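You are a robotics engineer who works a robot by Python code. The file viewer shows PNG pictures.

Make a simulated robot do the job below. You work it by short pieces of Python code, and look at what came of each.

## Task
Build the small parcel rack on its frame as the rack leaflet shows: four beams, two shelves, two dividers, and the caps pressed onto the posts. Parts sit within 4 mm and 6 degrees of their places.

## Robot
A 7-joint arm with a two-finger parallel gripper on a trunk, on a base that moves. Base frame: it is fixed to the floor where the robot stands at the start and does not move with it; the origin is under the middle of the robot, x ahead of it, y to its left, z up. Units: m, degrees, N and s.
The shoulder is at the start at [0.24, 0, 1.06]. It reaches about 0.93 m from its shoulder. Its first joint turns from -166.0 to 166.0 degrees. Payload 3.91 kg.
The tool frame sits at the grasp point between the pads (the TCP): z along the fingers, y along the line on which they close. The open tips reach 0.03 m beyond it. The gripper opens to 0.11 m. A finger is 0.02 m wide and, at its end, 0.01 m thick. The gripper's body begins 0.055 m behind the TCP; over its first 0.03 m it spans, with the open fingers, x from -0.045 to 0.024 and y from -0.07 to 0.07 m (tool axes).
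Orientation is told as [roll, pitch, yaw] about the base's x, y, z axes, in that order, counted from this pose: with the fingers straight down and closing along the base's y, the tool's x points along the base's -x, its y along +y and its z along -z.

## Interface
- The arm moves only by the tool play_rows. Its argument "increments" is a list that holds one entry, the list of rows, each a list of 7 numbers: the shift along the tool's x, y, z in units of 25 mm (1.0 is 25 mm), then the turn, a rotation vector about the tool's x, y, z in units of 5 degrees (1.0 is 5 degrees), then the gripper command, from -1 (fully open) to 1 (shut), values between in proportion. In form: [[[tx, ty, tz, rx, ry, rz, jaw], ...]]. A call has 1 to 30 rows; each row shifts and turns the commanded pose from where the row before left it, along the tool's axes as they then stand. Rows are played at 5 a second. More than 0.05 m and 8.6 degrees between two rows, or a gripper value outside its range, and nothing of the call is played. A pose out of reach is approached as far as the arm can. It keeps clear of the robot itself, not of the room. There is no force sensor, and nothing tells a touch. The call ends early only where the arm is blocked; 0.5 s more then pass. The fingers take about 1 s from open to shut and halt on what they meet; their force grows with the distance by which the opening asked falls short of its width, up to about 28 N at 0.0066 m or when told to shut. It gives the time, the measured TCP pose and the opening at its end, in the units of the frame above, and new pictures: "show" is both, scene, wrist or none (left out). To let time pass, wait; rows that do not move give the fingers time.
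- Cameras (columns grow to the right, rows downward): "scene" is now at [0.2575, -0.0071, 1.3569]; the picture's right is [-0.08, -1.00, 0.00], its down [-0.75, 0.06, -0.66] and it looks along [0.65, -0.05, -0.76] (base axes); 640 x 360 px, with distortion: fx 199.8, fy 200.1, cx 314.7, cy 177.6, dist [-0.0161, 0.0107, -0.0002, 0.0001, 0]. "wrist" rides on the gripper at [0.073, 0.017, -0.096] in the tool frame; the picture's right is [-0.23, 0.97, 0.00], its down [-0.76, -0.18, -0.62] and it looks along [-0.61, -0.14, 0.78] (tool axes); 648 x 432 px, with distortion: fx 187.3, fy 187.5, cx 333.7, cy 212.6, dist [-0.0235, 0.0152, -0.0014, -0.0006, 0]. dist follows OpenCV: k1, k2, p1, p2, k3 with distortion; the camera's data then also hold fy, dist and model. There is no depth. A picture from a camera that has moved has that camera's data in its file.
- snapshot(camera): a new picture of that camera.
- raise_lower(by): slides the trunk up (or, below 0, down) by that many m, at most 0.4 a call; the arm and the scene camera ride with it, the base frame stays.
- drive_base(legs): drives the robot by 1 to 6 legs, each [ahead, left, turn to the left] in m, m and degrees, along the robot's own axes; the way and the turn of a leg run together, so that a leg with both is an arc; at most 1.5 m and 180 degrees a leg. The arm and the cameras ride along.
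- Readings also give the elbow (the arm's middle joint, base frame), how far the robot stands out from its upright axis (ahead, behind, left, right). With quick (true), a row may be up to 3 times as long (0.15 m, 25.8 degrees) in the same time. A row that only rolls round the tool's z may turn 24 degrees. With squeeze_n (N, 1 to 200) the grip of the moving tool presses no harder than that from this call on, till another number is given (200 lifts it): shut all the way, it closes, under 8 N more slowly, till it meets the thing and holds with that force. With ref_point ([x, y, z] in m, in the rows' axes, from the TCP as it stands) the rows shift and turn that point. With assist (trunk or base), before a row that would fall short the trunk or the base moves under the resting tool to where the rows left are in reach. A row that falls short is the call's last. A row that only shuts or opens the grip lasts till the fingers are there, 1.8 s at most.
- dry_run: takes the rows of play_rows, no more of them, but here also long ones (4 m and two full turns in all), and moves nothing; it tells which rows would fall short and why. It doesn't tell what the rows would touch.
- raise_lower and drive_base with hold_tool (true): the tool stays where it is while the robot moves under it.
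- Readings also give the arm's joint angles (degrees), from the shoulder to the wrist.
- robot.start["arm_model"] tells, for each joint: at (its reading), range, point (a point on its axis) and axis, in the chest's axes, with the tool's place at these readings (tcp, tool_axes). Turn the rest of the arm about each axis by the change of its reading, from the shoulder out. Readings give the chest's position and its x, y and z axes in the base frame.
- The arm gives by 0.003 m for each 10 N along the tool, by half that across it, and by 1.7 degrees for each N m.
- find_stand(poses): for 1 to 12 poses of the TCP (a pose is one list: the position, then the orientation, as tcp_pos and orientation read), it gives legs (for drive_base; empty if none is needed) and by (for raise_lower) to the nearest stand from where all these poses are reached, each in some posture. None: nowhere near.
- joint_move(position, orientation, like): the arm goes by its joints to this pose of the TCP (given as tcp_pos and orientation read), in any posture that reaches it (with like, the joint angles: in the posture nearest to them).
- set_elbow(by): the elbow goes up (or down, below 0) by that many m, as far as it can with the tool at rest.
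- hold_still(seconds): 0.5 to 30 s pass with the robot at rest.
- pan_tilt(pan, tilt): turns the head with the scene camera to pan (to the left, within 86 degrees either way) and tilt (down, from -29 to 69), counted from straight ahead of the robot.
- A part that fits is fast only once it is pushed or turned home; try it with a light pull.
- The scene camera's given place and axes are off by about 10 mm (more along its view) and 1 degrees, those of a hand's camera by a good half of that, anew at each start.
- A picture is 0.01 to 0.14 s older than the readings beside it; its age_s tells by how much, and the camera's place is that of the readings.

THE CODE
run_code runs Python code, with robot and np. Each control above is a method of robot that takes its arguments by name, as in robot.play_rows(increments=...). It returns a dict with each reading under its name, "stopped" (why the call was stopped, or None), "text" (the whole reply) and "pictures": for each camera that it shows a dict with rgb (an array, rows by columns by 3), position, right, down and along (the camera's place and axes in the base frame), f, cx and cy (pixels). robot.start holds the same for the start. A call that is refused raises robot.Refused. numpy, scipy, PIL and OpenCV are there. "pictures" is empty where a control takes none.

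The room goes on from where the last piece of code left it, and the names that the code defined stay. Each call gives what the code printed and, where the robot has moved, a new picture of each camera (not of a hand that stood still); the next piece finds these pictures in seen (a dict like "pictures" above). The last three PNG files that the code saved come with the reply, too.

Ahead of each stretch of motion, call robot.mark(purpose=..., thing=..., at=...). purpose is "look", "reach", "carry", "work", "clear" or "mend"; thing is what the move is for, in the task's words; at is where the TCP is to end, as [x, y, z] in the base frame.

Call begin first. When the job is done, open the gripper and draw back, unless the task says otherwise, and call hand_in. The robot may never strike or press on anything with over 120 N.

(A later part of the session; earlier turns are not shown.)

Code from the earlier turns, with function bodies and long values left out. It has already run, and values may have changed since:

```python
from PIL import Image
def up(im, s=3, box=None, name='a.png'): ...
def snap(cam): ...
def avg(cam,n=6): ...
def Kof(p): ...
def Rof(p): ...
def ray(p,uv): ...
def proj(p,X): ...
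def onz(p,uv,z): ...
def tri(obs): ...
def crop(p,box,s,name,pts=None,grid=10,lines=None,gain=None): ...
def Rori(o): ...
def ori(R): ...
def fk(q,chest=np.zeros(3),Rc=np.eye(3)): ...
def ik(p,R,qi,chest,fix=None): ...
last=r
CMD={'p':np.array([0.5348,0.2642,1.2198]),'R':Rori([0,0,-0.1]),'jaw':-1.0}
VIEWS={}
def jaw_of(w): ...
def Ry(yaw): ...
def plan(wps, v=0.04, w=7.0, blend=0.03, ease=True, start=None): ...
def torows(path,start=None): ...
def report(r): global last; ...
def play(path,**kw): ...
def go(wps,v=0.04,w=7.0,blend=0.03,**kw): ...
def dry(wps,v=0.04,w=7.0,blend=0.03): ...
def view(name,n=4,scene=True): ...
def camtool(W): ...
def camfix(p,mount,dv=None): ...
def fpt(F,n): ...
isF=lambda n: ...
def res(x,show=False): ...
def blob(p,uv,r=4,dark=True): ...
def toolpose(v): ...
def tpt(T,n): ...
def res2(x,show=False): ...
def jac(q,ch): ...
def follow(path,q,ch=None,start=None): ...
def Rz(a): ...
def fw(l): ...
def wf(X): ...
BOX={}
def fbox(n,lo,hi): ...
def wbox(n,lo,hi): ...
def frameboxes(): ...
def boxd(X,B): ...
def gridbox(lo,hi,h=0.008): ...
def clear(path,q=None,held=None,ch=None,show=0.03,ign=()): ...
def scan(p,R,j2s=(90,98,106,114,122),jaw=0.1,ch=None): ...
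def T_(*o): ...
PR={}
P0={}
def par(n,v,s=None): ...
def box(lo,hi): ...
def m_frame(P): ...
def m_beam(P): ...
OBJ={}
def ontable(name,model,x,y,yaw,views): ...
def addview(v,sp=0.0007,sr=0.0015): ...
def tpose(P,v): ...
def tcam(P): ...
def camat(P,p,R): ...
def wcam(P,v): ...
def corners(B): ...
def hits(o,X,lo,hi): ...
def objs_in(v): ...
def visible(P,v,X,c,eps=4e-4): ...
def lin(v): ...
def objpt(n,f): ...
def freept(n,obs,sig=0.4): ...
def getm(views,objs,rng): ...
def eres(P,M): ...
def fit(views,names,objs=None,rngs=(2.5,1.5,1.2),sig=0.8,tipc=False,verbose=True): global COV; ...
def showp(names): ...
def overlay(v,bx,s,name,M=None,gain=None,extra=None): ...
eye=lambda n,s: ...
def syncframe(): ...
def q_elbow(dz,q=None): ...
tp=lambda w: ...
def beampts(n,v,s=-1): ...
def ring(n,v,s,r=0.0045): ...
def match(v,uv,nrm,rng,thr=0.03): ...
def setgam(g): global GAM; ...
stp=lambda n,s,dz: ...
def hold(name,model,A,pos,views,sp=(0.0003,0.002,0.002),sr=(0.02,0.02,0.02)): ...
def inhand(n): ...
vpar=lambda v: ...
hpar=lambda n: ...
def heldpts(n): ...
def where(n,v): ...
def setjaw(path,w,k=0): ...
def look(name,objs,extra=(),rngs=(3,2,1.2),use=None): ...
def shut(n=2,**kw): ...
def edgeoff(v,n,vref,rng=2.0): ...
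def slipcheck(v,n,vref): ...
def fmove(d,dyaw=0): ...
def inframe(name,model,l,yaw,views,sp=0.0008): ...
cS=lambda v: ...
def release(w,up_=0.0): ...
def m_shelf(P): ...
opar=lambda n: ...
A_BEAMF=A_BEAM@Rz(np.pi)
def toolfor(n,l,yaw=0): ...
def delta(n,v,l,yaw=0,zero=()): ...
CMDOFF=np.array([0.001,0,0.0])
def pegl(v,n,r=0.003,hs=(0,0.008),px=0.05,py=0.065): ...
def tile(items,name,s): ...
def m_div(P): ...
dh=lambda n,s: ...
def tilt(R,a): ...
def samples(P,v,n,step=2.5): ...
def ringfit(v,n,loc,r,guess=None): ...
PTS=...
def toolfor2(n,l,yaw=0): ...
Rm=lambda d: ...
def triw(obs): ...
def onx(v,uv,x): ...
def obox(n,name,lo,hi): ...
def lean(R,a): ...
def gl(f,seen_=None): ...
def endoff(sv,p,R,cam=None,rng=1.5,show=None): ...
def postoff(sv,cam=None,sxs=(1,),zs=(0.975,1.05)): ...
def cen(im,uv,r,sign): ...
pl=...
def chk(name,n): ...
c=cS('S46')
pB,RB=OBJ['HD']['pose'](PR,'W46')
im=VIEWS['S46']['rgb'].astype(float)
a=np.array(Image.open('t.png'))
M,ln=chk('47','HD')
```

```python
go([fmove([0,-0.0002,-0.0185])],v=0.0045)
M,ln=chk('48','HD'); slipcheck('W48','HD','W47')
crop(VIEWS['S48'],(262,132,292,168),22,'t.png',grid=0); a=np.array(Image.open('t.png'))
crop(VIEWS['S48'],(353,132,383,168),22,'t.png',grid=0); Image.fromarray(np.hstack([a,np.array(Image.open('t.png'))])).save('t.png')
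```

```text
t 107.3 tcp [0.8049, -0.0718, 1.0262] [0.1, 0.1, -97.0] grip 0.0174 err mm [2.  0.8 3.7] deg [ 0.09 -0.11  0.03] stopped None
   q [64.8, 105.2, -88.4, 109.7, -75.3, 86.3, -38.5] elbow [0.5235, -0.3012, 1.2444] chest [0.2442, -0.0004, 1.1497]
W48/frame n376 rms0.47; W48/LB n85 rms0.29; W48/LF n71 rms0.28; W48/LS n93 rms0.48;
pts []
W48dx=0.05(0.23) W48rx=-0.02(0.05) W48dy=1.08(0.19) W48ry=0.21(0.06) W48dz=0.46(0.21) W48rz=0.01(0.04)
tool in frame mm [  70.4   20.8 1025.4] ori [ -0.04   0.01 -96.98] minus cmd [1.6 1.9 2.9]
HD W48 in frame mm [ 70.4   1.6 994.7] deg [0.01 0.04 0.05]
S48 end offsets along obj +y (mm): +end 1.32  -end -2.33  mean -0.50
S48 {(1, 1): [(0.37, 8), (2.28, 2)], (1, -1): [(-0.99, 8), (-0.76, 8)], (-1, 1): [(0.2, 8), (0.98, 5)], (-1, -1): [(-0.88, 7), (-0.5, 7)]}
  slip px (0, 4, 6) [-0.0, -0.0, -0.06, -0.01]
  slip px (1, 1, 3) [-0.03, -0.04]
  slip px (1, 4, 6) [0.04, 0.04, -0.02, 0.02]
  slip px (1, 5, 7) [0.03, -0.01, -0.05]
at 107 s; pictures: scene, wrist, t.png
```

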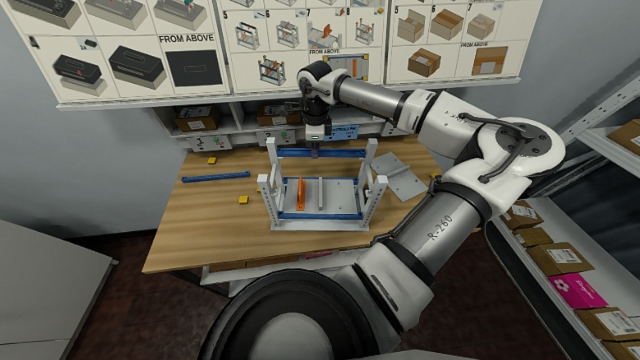

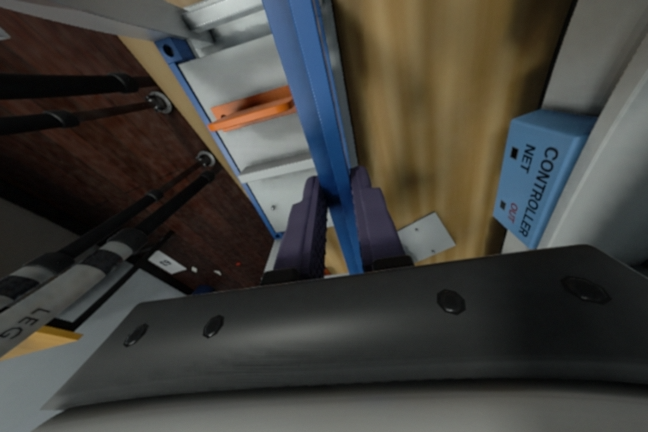

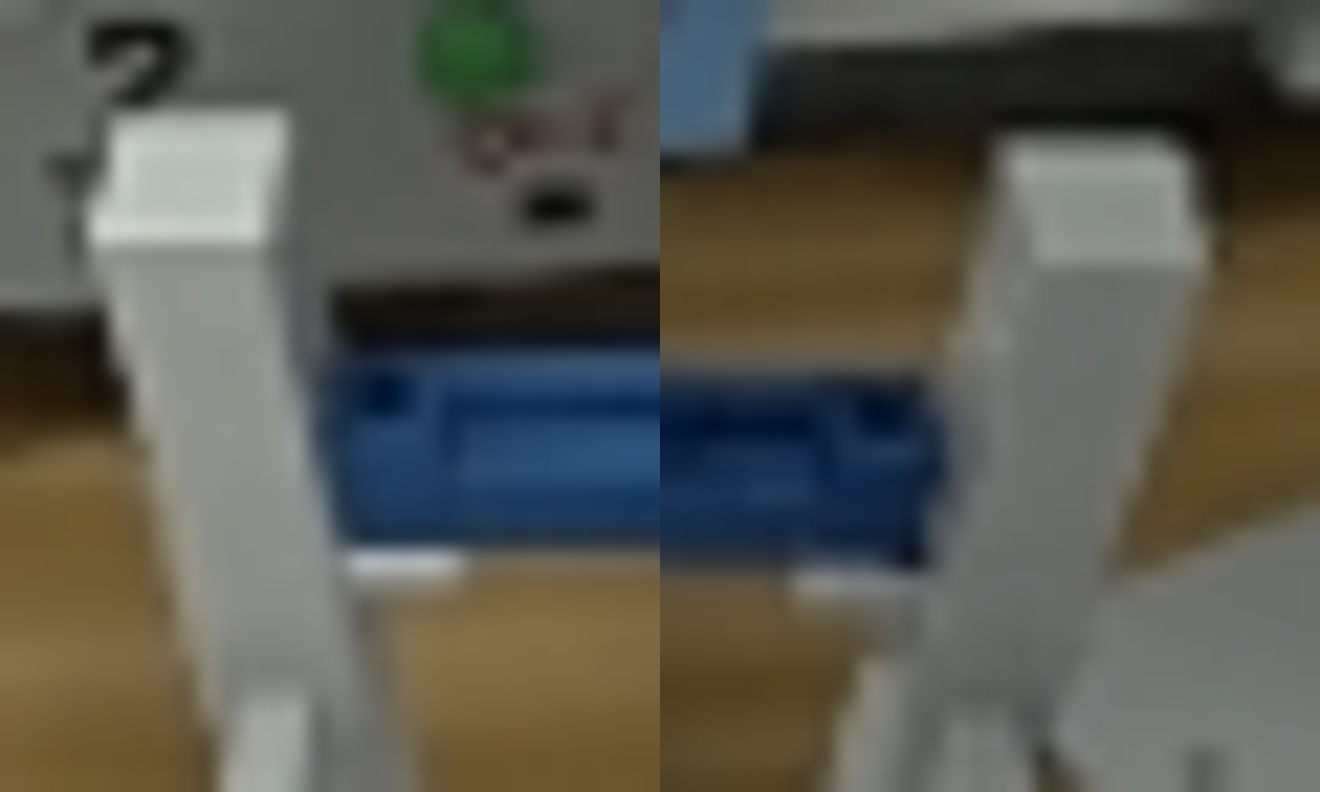

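```python
robot.mark(purpose='work',thing='upper rear beam',at=fw([0.0704,0.0205,1.025]).round(4).tolist())
go([fmove([0,0,-0.003])],v=0.003)
M,ln=chk('49','HD'); slipcheck('W49','HD','W47')
crop(VIEWS['W25'],(380,0,648,280),3.5,'a.png',grid=20)
crop(VIEWS['W36'],(430,0,648,220),4.5,'b.png',grid=20)
crop(VIEWS['S49'],(170,130,280,215),10,'c.png',grid=10)
```

```text
t 107.7 tcp [0.8049, -0.0718, 1.0262] [0.1, 0.1, -97.0] grip 0.0174 err mm [2.  0.8 6.7] deg [ 0.09 -0.11  0.03] stopped None
   q [64.8, 105.1, -88.4, 109.7, -75.3, 86.2, -38.5] elbow [0.5235, -0.3012, 1.2444] chest [0.2435, 0.0008, 1.1491]
W49/frame n370 rms0.47; W49/LB n83 rms0.32; W49/LF n70 rms0.26; W49/LS n93 rms0.50;
pts []
W49dx=0.09(0.23) W49rx=-0.04(0.05) W49dy=0.94(0.19) W49ry=0.22(0.06) W49dz=1.31(0.21) W49rz=-0.00(0.04)
tool in frame mm [  70.5   20.7 1025.2] ori [ -0.02   0.05 -96.99] minus cmd [1.6 1.7 5.7]
HD W49 in frame mm [ 70.5   1.5 994.5] deg [0.05 0.02 0.04]
S49 end offsets along obj +y (mm): +end 1.39  -end -2.09  mean -0.35
S49 {(1, 1): [(0.23, 8), (2.8, 3)], (1, -1): [(-1.01, 8), (-0.8, 8)], (-1, 1): [(0.32, 8), (0.86, 5)], (-1, -1): [(-0.89, 7), (-0.53, 8)]}
  slip px (0, 4, 6) [0.0, 0.02, -0.01, -0.01]
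  slip px (1, 1, 3) [0.04, 0.01]
  slip px (1, 4, 6) [0.08, 0.04, 0.02, -0.01]
  slip px (1, 5, 7) [0.05, 0.06, -0.0]
at 108 s; pictures: scene, wrist, a.png, b.png, c.png
```

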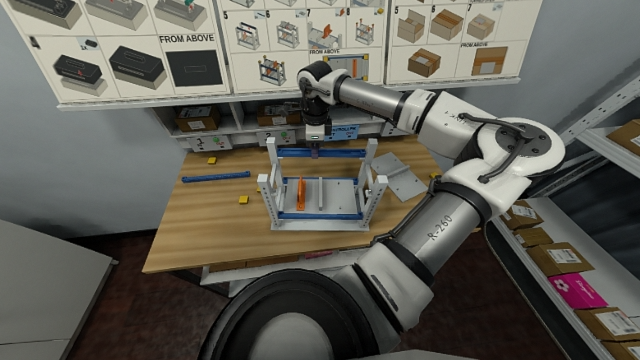

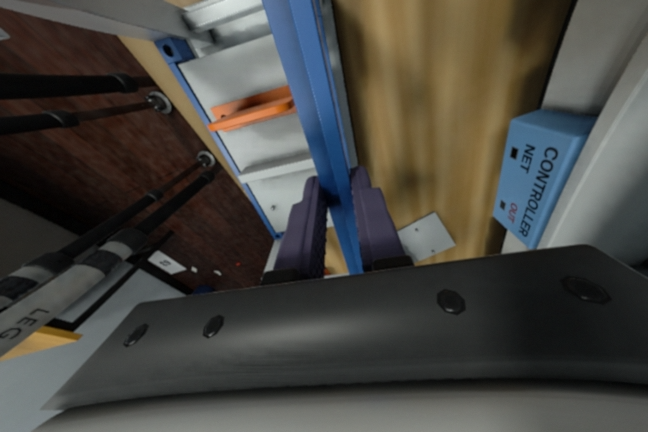

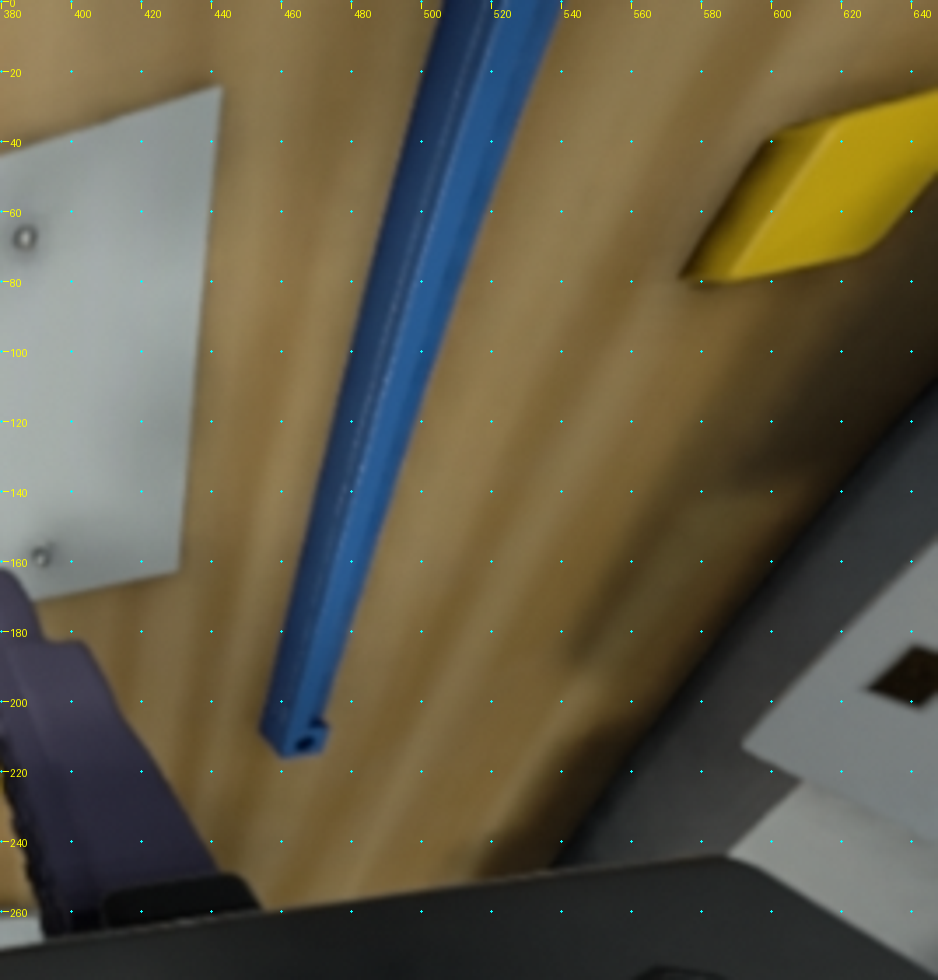

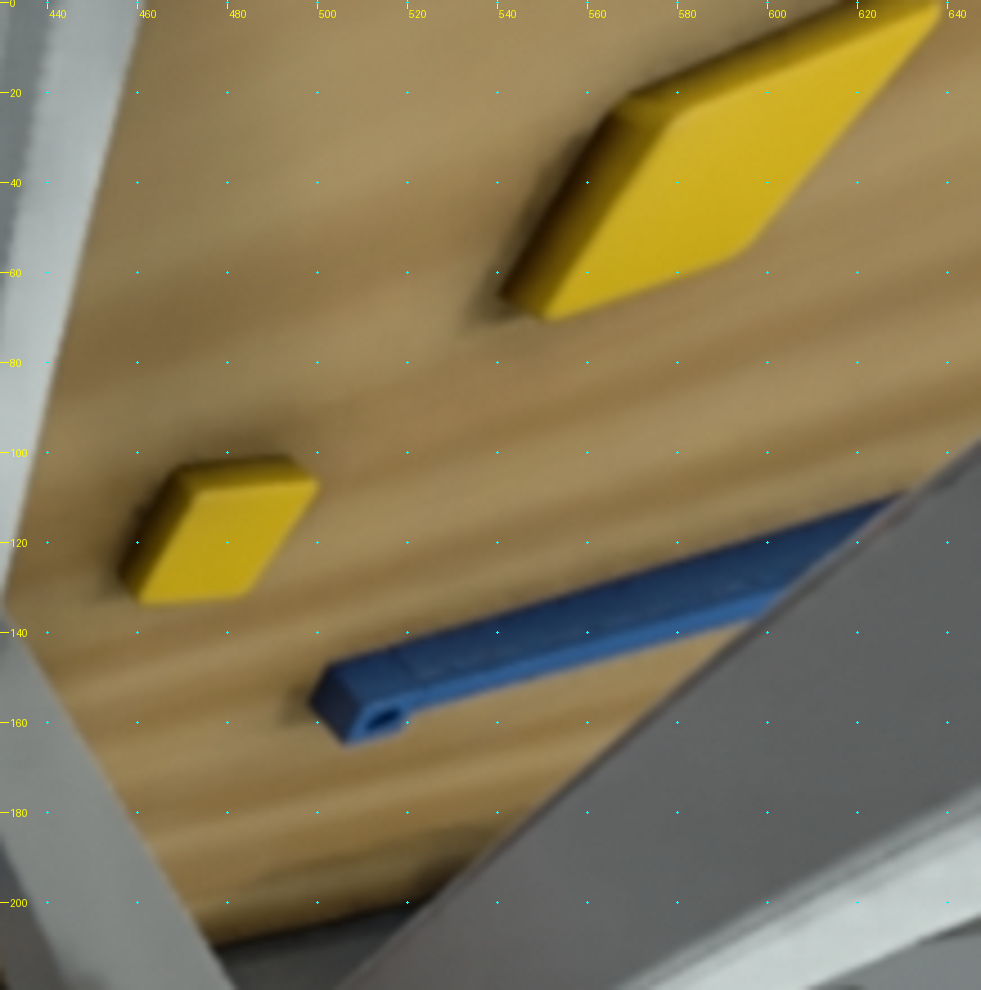

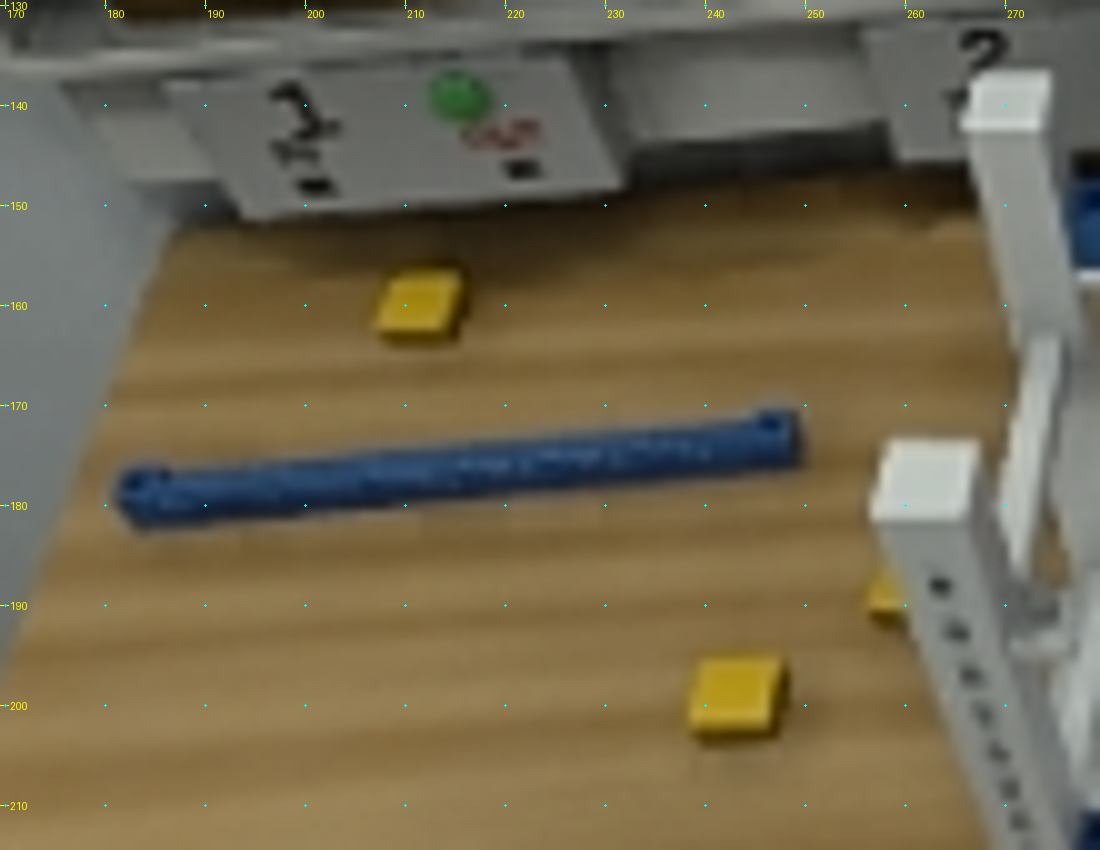

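```python
zt=PR['ztab']
e1=onz(wcam(PR,'W25'),(466.7,211.5),zt+0.0205)[0]; e1b=onz(wcam(PR,'W36'),(514.5,159),zt+0.0205)[0]; e1c=onz(wcam(PR,'W32'),(560.5,71.5),zt+0.0205)[0]; e2=onz(cS('S49'),(183.5,177.7),zt+0.0205)[0]; e1s=onz(cS('S49'),(246.5,171.7),zt+0.0205)[0]
print(e1,e1b,e1c,e1s,e2)
d=e2-e1s; ya=np.degrees(np.arctan2(-d[0],d[1])); ce=e1b+d/np.linalg.norm(d)*0.1282; print(ce,ya)
ontable('A',m_beam,ce[0],ce[1],ya+180,['W25','W27','W32','W36','W37'])
for v,uv in (('W25',(466.7,211.5)),('W36',(514.5,159)),('W32',(560.5,71.5))): PTS.append((v,eye('A',1),np.array(uv),0.7))
M=fit(['W25','W27','W32','W36','W37'],opar('A'),objs=['A'],rngs=(4,3,2,1.2)); showp(opar('A'))
for i in range(3): PTS.pop()
overlay('W25',(380,0,648,280),3,'a.png',M)
# caps: top corners
for v,uvs in (('W36',[(579,24),(640,-1),(595,55),(550,71.5)]),('W36',[(473,108.5),(501,106),(484,132),(460,133.5)]),('W25',[(617,35),(589,81),(629,72)])):
    for z in (0.793,0.796,0.80):
        X=onz(wcam(PR,v),uvs,z); print(v,z,X[:,:2].mean(0),np.round(np.linalg.norm(X-np.roll(X,1,0),axis=1),4),np.round(np.degrees(np.arctan2(*(X-np.roll(X,1,0))[:,1::-1].T)),1))
crop(VIEWS['W33'],(370,30,510,200),6,'b.png',grid=10)
```

```text
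[0.9229 0.2009 0.8015] [0.9204 0.1978 0.8015] [0.9246 0.1991 0.8015] [0.9242 0.2013 0.8015] [0.9196 0.4554 0.8015]
[0.9181 0.326  0.8015] 1.0458285172891546
W25/A n354 rms0.17; W27/A n377 rms0.29; W32/A n111 rms0.31; W36/A n163 rms0.26; W37/A n179 rms0.10;
pts [('W32', (np.float64(317.59750994204654), np.float64(74.7999516382003)), [0.5, 0.7]), ('W36', array([514.5, 159. ]), [1.0, 0.6]), ('W32', array([560.5,  71.5]), [-2.7, -0.2])]
Ax=921.15(0.03) Ay=328.00(0.13) Ayaw=180.57(0.03)
W36 0.793 [0.7964 0.2038] [0.0317 0.0301 0.0301 0.03  ] [179.3  85.   -0.8 -91.9]
W36 0.796 [0.7944 0.2008] [0.0312 0.0297 0.0296 0.0295] [179.3  85.   -0.8 -91.9]
W36 0.8 [0.7918 0.1968] [0.0306 0.0291 0.029  0.0289] [179.3  85.   -0.8 -91.9]
W36 0.793 [0.8416 0.1376] [0.0305 0.0309 0.0312 0.0305] [ 165.4   72.9  -15.3 -108.4]
W36 0.796 [0.8389 0.1356] [0.03   0.0304 0.0307 0.0301] [ 165.4   72.9  -15.3 -108.4]
W36 0.8 [0.8354 0.133 ] [0.0294 0.0298 0.0301 0.0295] [ 165.4   72.9  -15.3 -108.4]
W25 0.793 [1.0169 0.3607] [0.0456 0.032  0.0297] [133.4 -87.1  -2.4]
W25 0.796 [1.0135 0.3614] [0.045  0.0316 0.0293] [133.4 -87.1  -2.4]
W25 0.8 [1.0091 0.3623] [0.0443 0.031  0.0288] [133.4 -87.1  -2.4]
at 108 s; pictures: a.png, b.png
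```

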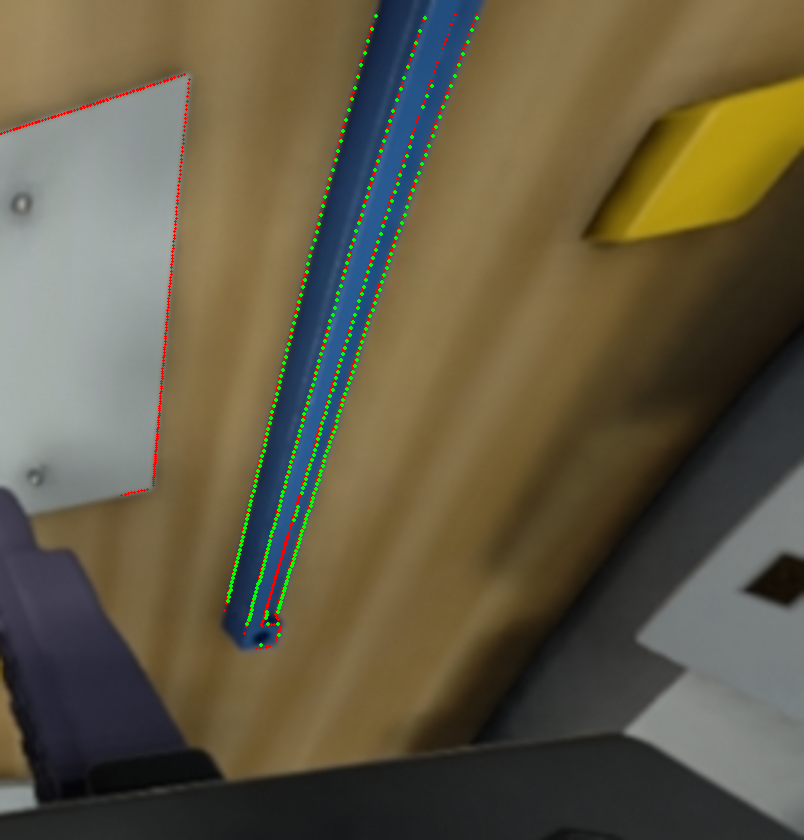

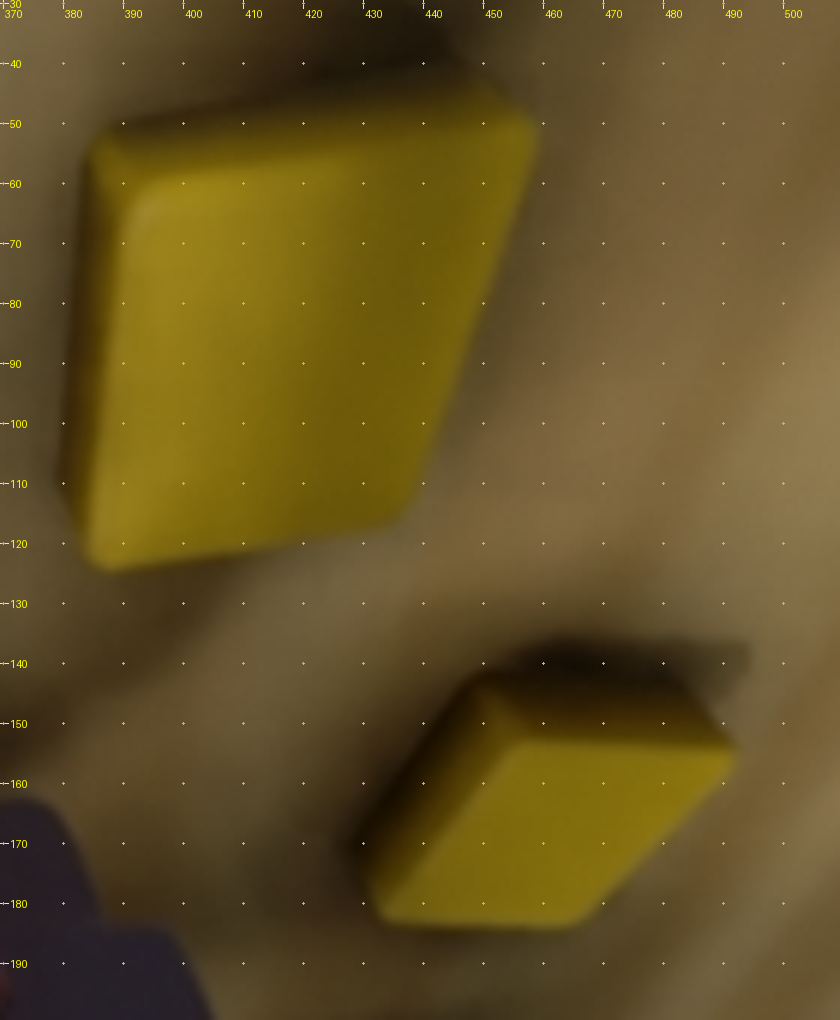

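```python
CH=np.array(last['chest position'])
b1=triw([('W25',(591.5,212.5)),('S49',(232,148))]); bt1=onx('S49',(215.5,139.5),0.9886); bl1=onx('S49',(193.5,151.5),0.994); print(bt1,bl1,onx('S49',(232,148),0.994))
wbox('box1',[0.991,0.26,0.873],[1.1,0.425,0.952]); wbox('btn1',[0.984,0.295,0.922],[1.0,0.325,0.946])
fbox('beamUB',[0.061,-0.136,0.9945],[0.079,0.136,1.015]); obox('beamA','A',[-.009,-.136,0],[.009,.136,.0205])
inframe('UB',m_beam,[0.0703,0.001,0.9945],0,[])
Ap,AR=OBJ['A']['pose'](PR,None); GA=Ap+[-0.012,0,0]; GA[2]=0.8117; RA=Ry(np.degrees(PR['Ayaw'])-270)
scan(GA,RA,j2s=(90,94,98,102),jaw=jaw_of(0.056))
st=dict(p=CMD['p']+[0,0,0.0057],R=CMD['R'],jaw=jaw_of(0.036))
wps=[(st['p']+[0,0,0.04],None),(fw([0.005,0.09,1.06]),lean(Ry(-95),3)),(fw([0.0,0.26,1.04]),lean(Ry(-92),8)),(np.array([0.83,0.318,0.90]),lean(RA,12)),(np.array([0.888,0.327,0.858]),lean(RA,6),jaw_of(0.056))]
path=plan(wps,v=[0.02,0.04,0.04,0.04,0.028],w=7,blend=[0.015,0.04,0.05,0.04],start=st)
qs=follow(path,last['joint angles'],CH); print(np.array([np.r_[k,q[1],fk(q,CH)[2][3],p] for k,(q,(p,_,_)) in enumerate(zip(qs,path))])[::2])
qe=clear(path,show=0.035)
```

```text
[0.9915 0.2463 0.8782] [[0.1, 0.0], [0.0, 0.0]]
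[0.9886 0.292  0.9304] [0.994  0.402  0.8724] [0.994  0.2473 0.876 ]
1 rows; q end [  -4.   90. -115.   57.  -76.   70.  -32.] elbow [0.7005 0.057  1.1344] limit margins [160.  34.  32.  55.  88.  45. 140.]
    [('fing', 'beamA', 7, 0), ('elbow', 'postFL', 9, 0), ('body', 'btn1', 19, 0), ('fore', 'postFL', 22, 0), ('upper', 'postFL', 24, 0), ('body', 'box1', 25, 0), ('wrist', 'btn1', 30, 0), ('fing', 'box1', 36, 0), ('wrist', 'box1', 37, 0), ('body', 'pigeon', 42, 0), ('fore', 'postBL', 42, 0), ('cam', 'box1', 42, 0), ('fore', 'pigeon', 44, 0)]
1 rows; q end [  -6.   94. -123.   57.  -67.   65.  -34.] elbow [0.6988 0.0682 1.155 ] limit margins [158.  30.  24.  55.  97.  50. 138.]
    [('fing', 'beamA', 7, 0), ('body', 'btn1', 19, 0), ('body', 'box1', 25, 0), ('elbow', 'postFL', 29, 0), ('wrist', 'btn1', 30, 0), ('fing', 'box1', 36, 0), ('wrist', 'box1', 37, 0), ('fore', 'postFL', 39, 0), ('body', 'pigeon', 42, 0), ('cam', 'box1', 42, 0), ('fore', 'ledge', 43, 0), ('upper', 'postFL', 44, 0), ('fore', 'pigeon', 44, 0)]
1 rows; q end [  -9.   98. -133.   57.  -56.   61.  -37.] elbow [0.6945 0.0839 1.1754] limit margins [155.  26.  14.  55. 108.  54. 135.]
    [('fing', 'beamA', 7, 0), ('body', 'btn1', 19, 0), ('body', 'box1', 25, 0), ('wrist', 'btn1', 30, 0), ('fing', 'box1', 36, 0), ('wrist', 'box1', 37, 0), ('fore', 'ledge', 38, 0), ('body', 'pigeon', 42, 0), ('cam', 'box1', 42, 0), ('fore', 'pigeon', 44, 0)]
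1 rows; q end [ -14.  102. -145.   57.  -42.   56.  -41.] elbow [0.6863 0.1063 1.1957] limit margins [150.  22.   2.  55. 122.  59. 131.]
    [('fing', 'beamA', 7, 0), ('body', 'btn1', 19, 0), ('body', 'box1', 25, 0), ('wrist', 'btn1', 30, 0), ('fore', 'ledge', 35, 0), ('fing', 'box1', 36, 0), ('wrist', 'box1', 37, 0), ('body', 'pigeon', 42, 0), ('cam', 'box1', 42, 0), ('fore', 'pigeon', 44, 0)]
[[  0.     105.8206   0.5205  -0.2985   1.2488   0.8029  -0.0726   1.0357]
 [  2.     108.134    0.5173  -0.2946   1.2647   0.7901  -0.0542   1.064 ]
 [  4.     109.7578   0.532   -0.2809   1.2752   0.7536   0.0123   1.0589]
 [  6.     111.2647   0.581   -0.2371   1.2827   0.7559   0.0882   1.0503]
 [  8.     111.7217   0.6274  -0.1789   1.283    0.7649   0.1629   1.0368]
 [ 10.     108.7164   0.6645  -0.1226   1.2611   0.7857   0.2222   0.994 ]
 [ 12.     103.9466   0.6896  -0.0679   1.2286   0.8098   0.2742   0.943 ]
 [ 14.      98.6825   0.7018  -0.0205   1.1938   0.8375   0.3147   0.8977]
 [ 16.      93.4017   0.7049   0.0086   1.1603   0.8783   0.3255   0.865 ]]
18 rows; q end [   3.   92. -107.   72.  -89.   73.  -21.] elbow [0.7048 0.0164 1.1525] limit margins [ 99.  12.  40.  25.  72.  26. 133.]
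    [('fing', 'beamUB', 8, 0), ('fing', 'postBL', 19, 5), ('fing', 'postFL', 25, 6), ('fore', 'ledge', 29, 17), ('fing', 'beamA', 30, 17), ('body', 'ledge', 31, 0)]
at 108 s; pictures: none, as the robot has not moved
```

```python
wbox('box1',[0.991,0.245,0.873],[1.1,0.403,0.952]); wbox('btn1',[0.984,0.28,0.918],[1.0,0.305,0.944])
robot.mark(purpose='clear',thing='upper rear beam',at=(st['p']+[0,0,0.04]).round(4).tolist())
release(0.036,up_=0.0057)
view('50')
wps=[(CMD['p']+[0,0,0.04],None),(fw([0.002,0.08,1.06]),lean(Ry(-95),3)),(fw([0.0,0.26,1.04]),lean(Ry(-92),8)),(np.array([0.852,0.324,0.888]),lean(RA,11))]
path=plan(wps,v=[0.02,0.04,0.04,0.04],w=7,blend=[0.015,0.04,0.05]); qe=clear(path,show=0.035)
play(path[:2])
robot.mark(purpose='reach',thing='upper front beam',at=GA.round(4).tolist())
play(setjaw(path[2:],0.056,k=9))
M=look('51',['A'],extra=[],use=['A'])
overlay('W51',(250,0,648,290),3,'a.png',M)
```

```text
t 108.6 tcp [0.8055, -0.0724, 1.0261] [0.1, 0.1, -97.0] grip 0.0363 err mm [2.6 0.2 0.9] deg [ 0.09 -0.11  0.03] stopped None
   q [65.0, 105.2, -88.3, 109.7, -75.2, 86.3, -38.6] elbow [0.5232, -0.299, 1.2433] chest [0.2438, 0.0003, 1.1482]
16 rows; q end [   7.   97. -107.   86.  -93.   72.  -10.] elbow [ 0.7034 -0.0074  1.1844] limit margins [ 98.  12.  40.  24.  71.  26. 133.]
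    [('fing', 'beamUB', 8, 0), ('fing', 'postBL', 20, 6), ('fing', 'postFL', 23, 5), ('body', 'ledge', 31, 0)]
t 109.4 tcp [0.8037, -0.0715, 1.0549] [0.1, 0.0, -97.0] grip 0.0363 err mm [1.  0.8 0.3] deg [-0.01 -0.1   0.03] stopped None
   q [65.1, 107.2, -85.4, 108.8, -72.4, 88.5, -39.0] elbow [0.5198, -0.2968, 1.2576] chest [0.2437, 0.0004, 1.1483]
t 112.6 tcp [0.8502, 0.324, 0.8877] [10.8, 0.0, -89.5] grip 0.0561 err mm [-1.8  0.  -0.3] deg [ 0.11  0.2  -0.06] stopped None
   q [6.9, 95.3, -104.6, 86.2, -94.5, 73.8, -9.8] elbow [0.7056, -0.0105, 1.1754] chest [0.2446, 0.0005, 1.1495]
W51/A n266 rms0.18;
pts []
W51dx=0.33(0.25) W51rx=0.00(0.08) W51dy=-0.11(0.65) W51ry=0.02(0.08) W51dz=0.42(0.51) W51rz=-0.02(0.05)
tool in frame mm [ 68.9 418.4 889.2] ori [ 10.73  -0.04 -89.54] minus cmd [0.1 0.  1.2]
at 113 s; pictures: scene, wrist, a.png
```

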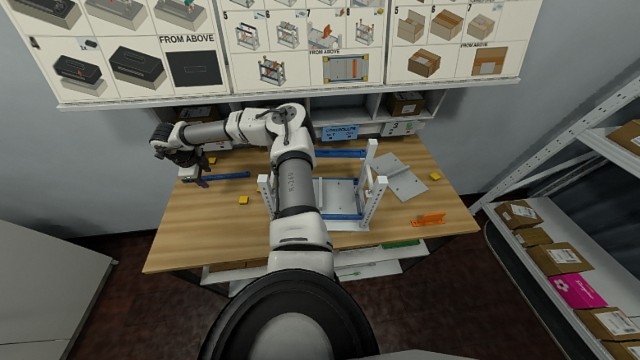

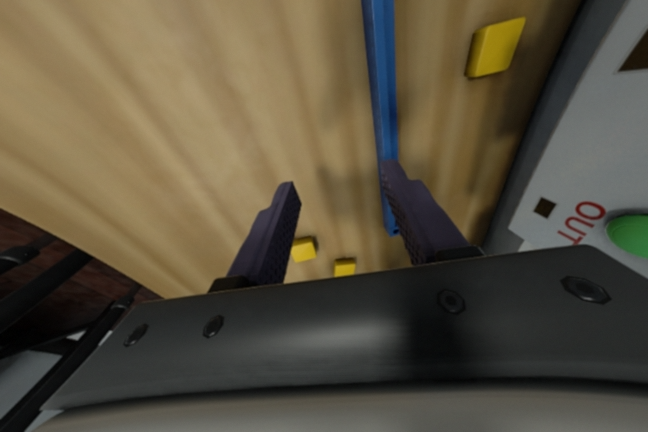

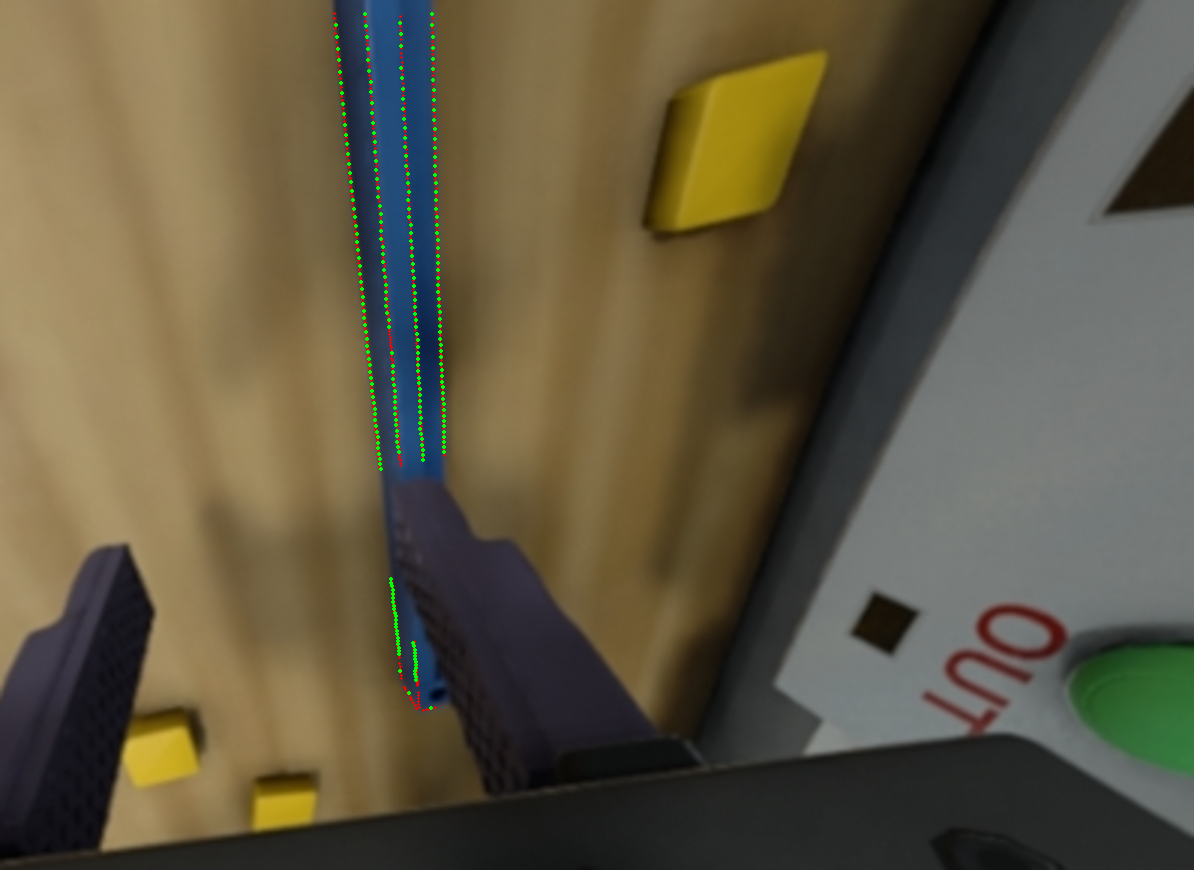

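```python
CH=np.array(last['chest position'])
off=np.array([0.0007,0,0.0003])
path=plan([(GA+[-0.003,0,0.03]-off,lean(RA,1)),(GA-off,RA)],v=[0.025,0.011],blend=0.012)
for dz in (0,0.04,0.06):
    qq=q_elbow(dz); print(np.round(qq),fk(qq,CH)[2][3]); qe=clear(path,qq,show=0.035)
```

```text
[   7.   95. -105.   86.  -95.   74.  -10.] [ 0.7053 -0.0088  1.1739]
7 rows; q end [  -2.   85. -104.   57.  -87.   75.  -31.] elbow [0.7009 0.046  1.1071] limit margins [158.  30.  42.  55.  71.  39. 141.]
    [('elbow', 'postFL', -16, 6), ('upper', 'postFL', -1, 6), ('fore', 'postFL', 0, 6), ('fing', 'beamA', 5, 4), ('body', 'btn1', 19, 6), ('body', 'box1', 26, 6), ('fore', 'ledge', 28, 1), ('fore', 'postBL', 29, 6), ('wrist', 'ledge', 33, 1), ('wrist', 'btn1', 34, 6)]
[   4.  103. -113.   86.  -86.   66.  -10.] [0.7005 0.0056 1.2139]
7 rows; q end [  -3.   89. -113.   57.  -78.   71.  -32.] elbow [0.7018 0.0536 1.1296] limit margins [160.  23.  34.  55.  79.  44. 140.]
    [('elbow', 'postFL', 5, 6), ('fing', 'beamA', 5, 4), ('fore', 'postFL', 19, 6), ('body', 'btn1', 19, 6), ('upper', 'postFL', 20, 6), ('fore', 'ledge', 26, 2), ('body', 'box1', 26, 6), ('wrist', 'ledge', 33, 1), ('wrist', 'btn1', 34, 6)]
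[   3.  106. -118.   86.  -82.   62.  -10.] [0.696  0.0157 1.2339]
7 rows; q end [  -4.   91. -117.   57.  -73.   68.  -32.] elbow [0.7014 0.0589 1.1411] limit margins [160.  20.  29.  55.  84.  46. 140.]
    [('fing', 'beamA', 5, 4), ('elbow', 'postFL', 16, 6), ('body', 'btn1', 19, 6), ('fore', 'ledge', 23, 2), ('body', 'box1', 26, 6), ('fore', 'postFL', 28, 6), ('upper', 'postFL', 31, 6), ('wrist', 'ledge', 33, 1), ('wrist', 'btn1', 34, 6)]
at 113 s; pictures: none, as the robot has not moved
```

```python
qq=q_elbow(0.09); qe=clear(path,qq,show=0.03)
report(robot.set_elbow(by=0.09))
qe=clear(path,show=0.03)
pe=fk(qe,CH)[2][3]; assert pe[2]>1.15
play(path)
M=look('52',['A'],extra=[],use=['A']); p,R=tpose(PR,'W52'); print('beam in tool',R.T@(Ap-p))
overlay('W52',(250,0,648,290),3,'a.png',M)
```

```text
7 rows; q end [  -6.   95. -125.   57.  -65.   64.  -34.] elbow [0.6995 0.0694 1.1589] limit margins [158.  14.  21.  55.  92.  50. 138.]
    [('fing', 'beamA', 5, 4), ('body', 'btn1', 19, 6), ('fore', 'ledge', 20, 2), ('body', 'box1', 26, 6)]
t 113.7 tcp [0.85, 0.3242, 0.888] [11.0, 0.0, -89.6] grip 0.0561 err mm [-2.   0.2  0. ] deg [ 0.11  0.   -0.16] stopped None
   q [-1.2, 112.1, -126.4, 86.4, -73.7, 55.4, -11.8] elbow [0.6847, 0.0353, 1.2662] chest [0.2444, -0.0005, 1.1486]
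7 rows; q end [  -6.   95. -125.   57.  -65.   64.  -34.] elbow [0.6995 0.0696 1.1593] limit margins [158.  14.  21.  55.  92.  50. 138.]
    [('fing', 'beamA', 5, 4), ('body', 'btn1', 19, 6), ('fore', 'ledge', 20, 2), ('body', 'box1', 26, 6)]
t 115.4 tcp [0.9094, 0.3306, 0.8135] [-0.1, 0.0, -89.7] grip 0.0561 err mm [1.  2.6 2.1] deg [-0.    0.1  -0.27] stopped None
   q [-6.2, 93.3, -121.8, 56.4, -68.1, 66.0, -33.5] elbow [0.6982, 0.0657, 1.1496] chest [0.2432, -0.0006, 1.1498]
W52/A n341 rms0.11;
pts []
W52dx=-0.36(0.03) W52rx=-0.02(0.08) W52dy=-0.00(0.70) W52ry=0.01(0.09) W52dz=-0.62(0.28) W52rz=-0.09(0.03)
tool in frame mm [124.7 431.  812.2] ori [ -0.07   0.04 -89.73] minus cmd [0.4 1.6 0.8]
beam in tool [-0.0017  0.0123  0.0312]
at 115 s; pictures: scene, wrist, a.png
```

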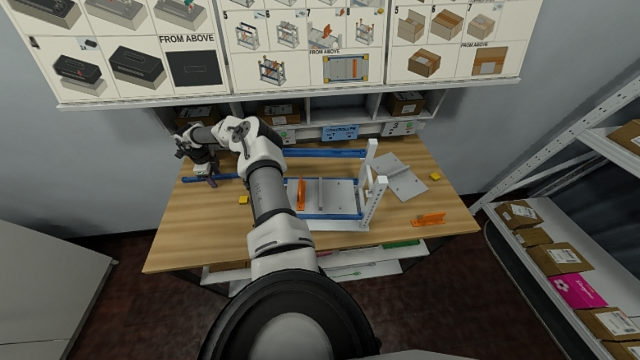

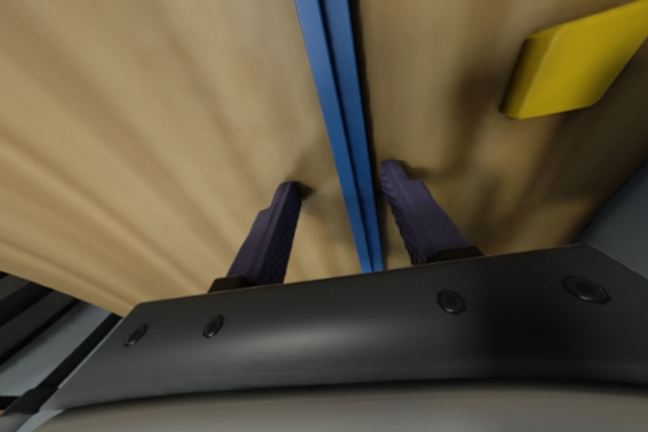

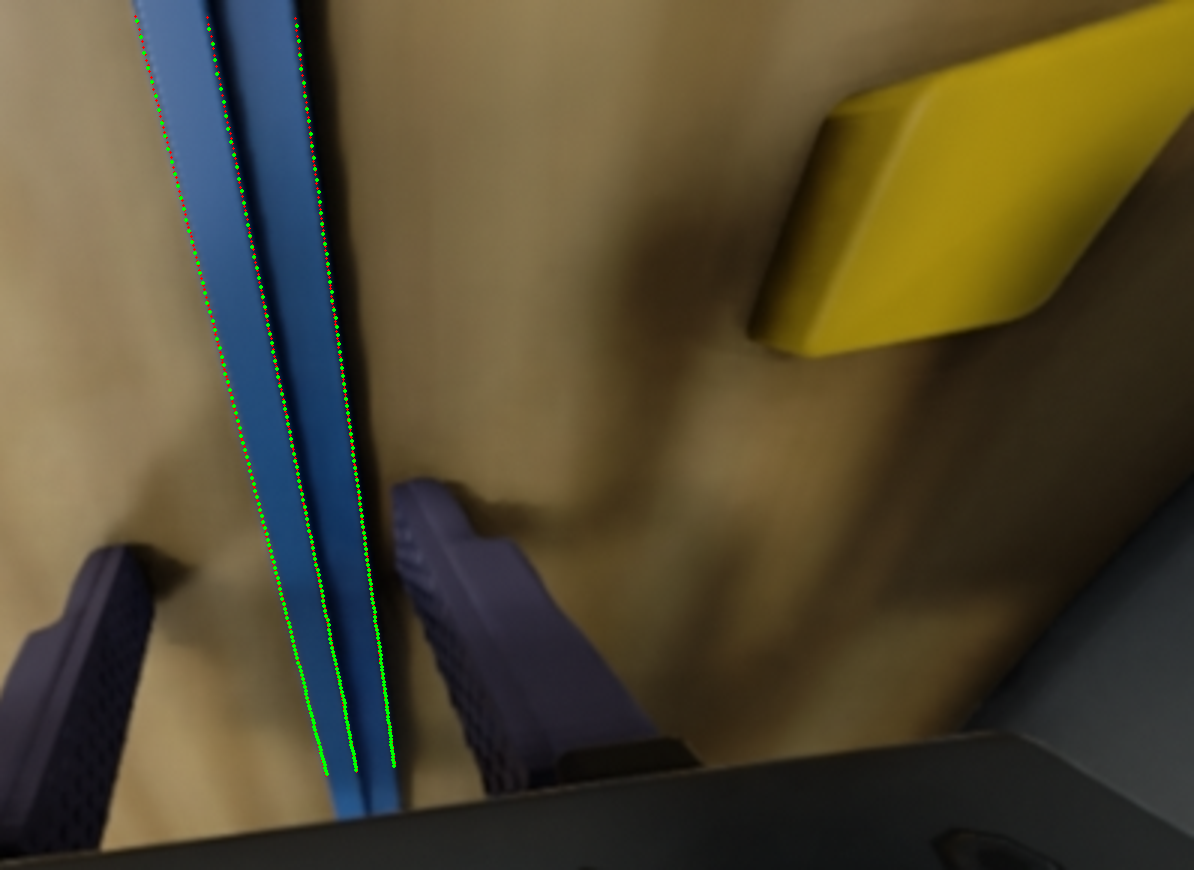

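```python
shut(3)
view('53'); addview('W53')
assert 0.0155<last['grip_width']<0.0195
del BOX['beamA']
robot.mark(purpose='carry',thing='upper front beam',at=fw([-0.07,0.002,1.026]).round(4).tolist())
go([(CMD['p']+[0,0,0.012],None),(CMD['p']+[-0.025,-0.003,0.04],None)],v=[0.008,0.014],blend=0.008)
assert 0.0155<last['grip_width']<0.0195
hold('HA',m_beam,A_BEAMF,[-0.0017,0,0.0312],['W53'],sp=(0.002,0.0005,0.0007),sr=(0.006,0.005,0.01))
M=look('54',['HA'],extra=hpar('HA'),use=['HA']); slipcheck('W54','HA','W53')
overlay('W54',(220,0,460,290),3.5,'a.png',M)
for sv in ('S46','S49','S52'): endoff(sv,Ap,AR)
for v in ('53','54'): endoff('S'+v,*OBJ['HA']['pose'](PR,'W'+v))
```

```text
t 116.7 tcp [0.9089, 0.3302, 0.8138] [0.0, 0.0, -89.7] grip 0.0177 err mm [0.5 2.2 2.4] deg [-0.    0.   -0.27] stopped None
   q [-6.1, 93.4, -121.8, 56.7, -68.2, 65.9, -33.3] elbow [0.6998, 0.0667, 1.1534] chest [0.2431, -0.0006, 1.1499]
t 118.3 tcp [0.8831, 0.326, 0.8531] [0.0, 0.0, -89.7] grip 0.0177 err mm [-0.3  1.   1.7] deg [-0.    0.   -0.27] stopped None
   q [-2.3, 99.5, -120.7, 67.8, -68.0, 66.2, -27.7] elbow [0.6977, 0.0437, 1.1887] chest [0.2432, -0.0006, 1.1498]
W54/HA n203 rms0.23;
pts []
W54dx=-0.00(0.70) W54rx=0.00(0.09) W54dy=-0.00(0.70) W54ry=-0.00(0.09) W54dz=0.00(0.70) W54rz=0.00(0.09) HAx=-1.75(2.00) HAy=0.19(0.15) HAz=32.51(0.49) HArx=-0.09(0.33) HAry=-0.16(0.27) HArz=-0.39(0.07)
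tool in frame mm [100.2 423.8 852.3] ori [  0.02   0.01 -89.59] minus cmd [0.3 0.5 0.9]
  slip px (0, 0, 2) [-0.26, -0.47, -0.32]
  slip px (0, 4, 6) [-0.24, -0.47, -0.25]
  slip px (1, 4, 6) [0.09, 0.08, 0.07, -0.02]
  slip px (1, 5, 7) [0.04, 0.13, 0.02, 0.0]
S46 end offsets along obj +y (mm): +end -0.18  -end -0.05  mean -0.12
S49 end offsets along obj +y (mm): +end -0.00  -end -0.14  mean -0.07
S52 end offsets along obj +y (mm): +end -0.47  -end -0.15  mean -0.31
S53 end offsets along obj +y (mm): +end -1.23  -end -0.33  mean -0.78
S54 end offsets along obj +y (mm): +end -1.14  -end -1.07  mean -1.11
at 118 s; pictures: scene, wrist, a.png
```

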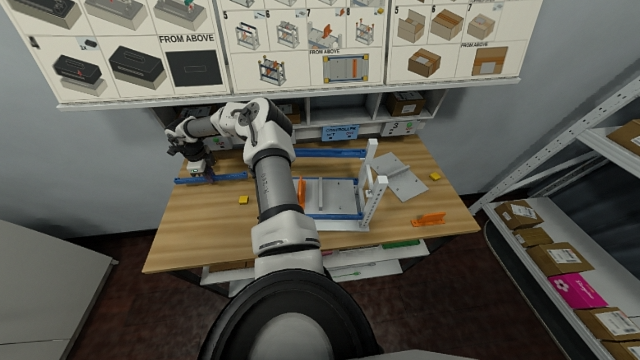

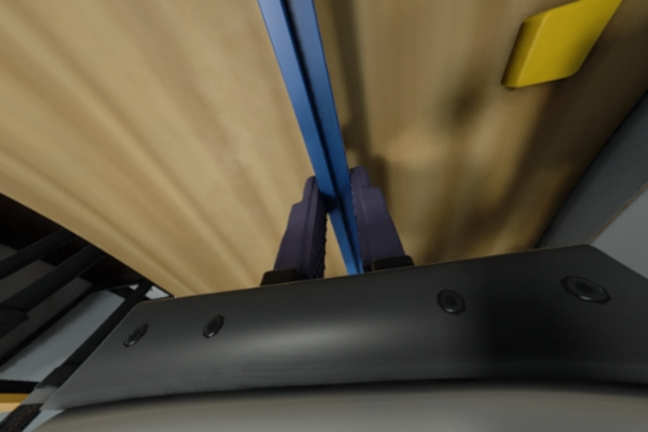

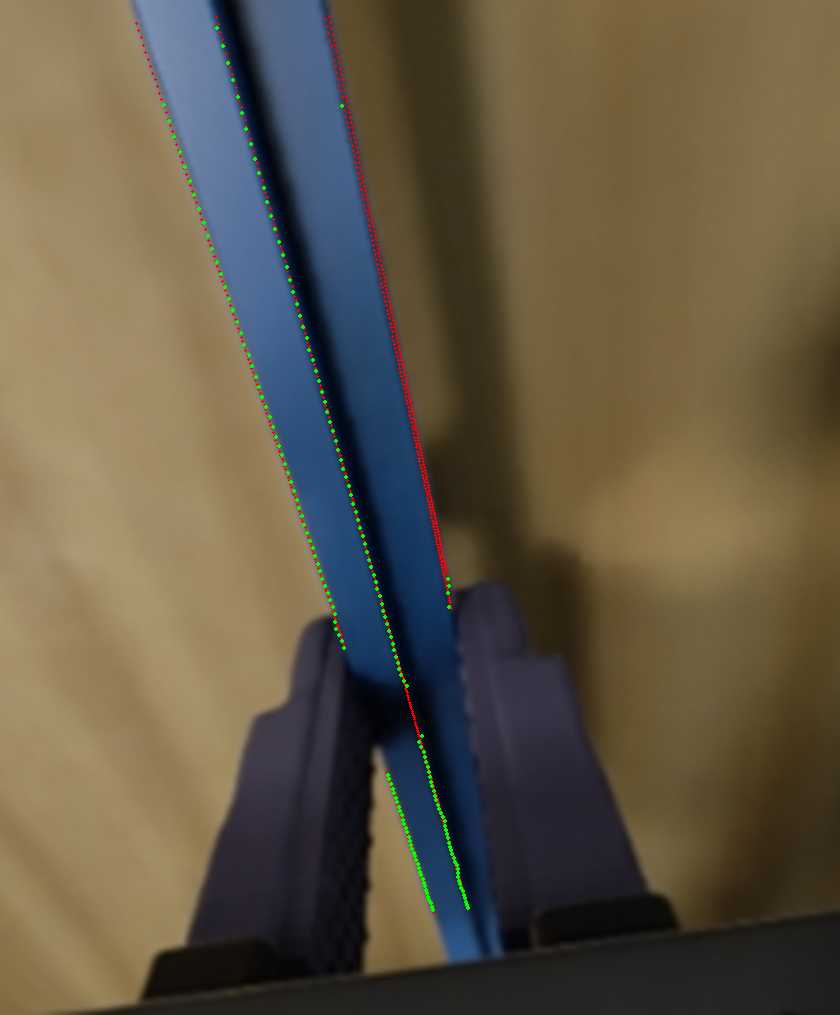

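```python
PR['HAx']=-0.001; PR['HAy']=0; PR['HAz']=0.0315; PR['HArx']=0; PR['HAry']=0; PR['HArz']=np.radians(-0.25)
pt,Rt=toolfor2('HA',[-0.07,0.0003,0.9945],180); print(wf(pt),ori(Rt)); lt=wf(pt)
wps=[(np.array([0.80,0.31,0.90]),lean(Ry(-91),5)),(fw([-0.03,0.325,1.112]),Ry(-95)),(fw([lt[0],lt[1],1.112]),Rt),(fw([lt[0],lt[1],1.094])-CMDOFF,Rt)]
path=plan(wps,v=[0.03,0.04,0.04,0.01],w=6,blend=[0.05,0.035,0.012])
qs=follow(path,last['joint angles'],CH); print(np.array([np.r_[k,q[1],fk(q,CH)[2][3],p] for k,(q,(p,_,_)) in enumerate(zip(qs,path))])[::2])
qe=clear(path,held=heldpts('HA'),show=0.035)
qe=clear(path[:-3],held=heldpts('HA'),show=0.035)
print(robot.dry_run(increments=[torows(path)])['text'])
```

```text
[-0.07    0.0013  1.026 ] [  0.       0.     -97.3345]
[[  0.     101.6956   0.7005   0.0338   1.2048   0.8699   0.3226   0.8593]
 [  2.     109.3487   0.6913   0.0099   1.2519   0.8222   0.3132   0.8896]
 [  4.     116.8729   0.674   -0.0143   1.2981   0.7892   0.2974   0.9402]
 [  6.     123.8093   0.6486  -0.0451   1.3401   0.7698   0.2752   1.0109]
 [  8.     129.9913   0.6173  -0.0723   1.3757   0.7506   0.253    1.0817]
 [ 10.     133.9864   0.5756  -0.1241   1.3984   0.7296   0.193    1.112 ]
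 [ 12.     134.1953   0.5281  -0.1815   1.4025   0.7109   0.1187   1.112 ]
 [ 14.     131.6147   0.4733  -0.2332   1.3937   0.6922   0.0443   1.112 ]
 [ 16.     127.1833   0.413   -0.2742   1.3746   0.6735  -0.03     1.112 ]
 [ 18.     124.2937   0.3792  -0.2912   1.3605   0.6628  -0.0717   1.1077]
 [ 20.     123.8339   0.381   -0.2933   1.3573   0.6617  -0.0728   1.094 ]]
21 rows; q end [ 90. 124. -75. 132. -55.  78. -40.] elbow [ 0.381  -0.2933  1.3573] limit margins [ 74. -10.  26.  15.  93.  36. 132.]
    [('held', 'postFL', 7, 20), ('held', 'postFR', 7, 20), ('fore', 'ledge', 23, 0), ('fing', 'postFL', 26, 13), ('wrist', 'ledge', 33, 0)]
18 rows; q end [ 89. 125. -73. 130. -53.  79. -39.] elbow [ 0.3849 -0.2879  1.364 ] limit margins [ 75. -10.  26.  17.  93.  36. 133.]
    [('fore', 'ledge', 23, 0), ('held', 'postFL', 24, 17), ('fing', 'postFL', 26, 13), ('held', 'postFR', 27, 17), ('wrist', 'ledge', 33, 0)]
every row is in reach
at 118 s; pictures: scene, wrist
```

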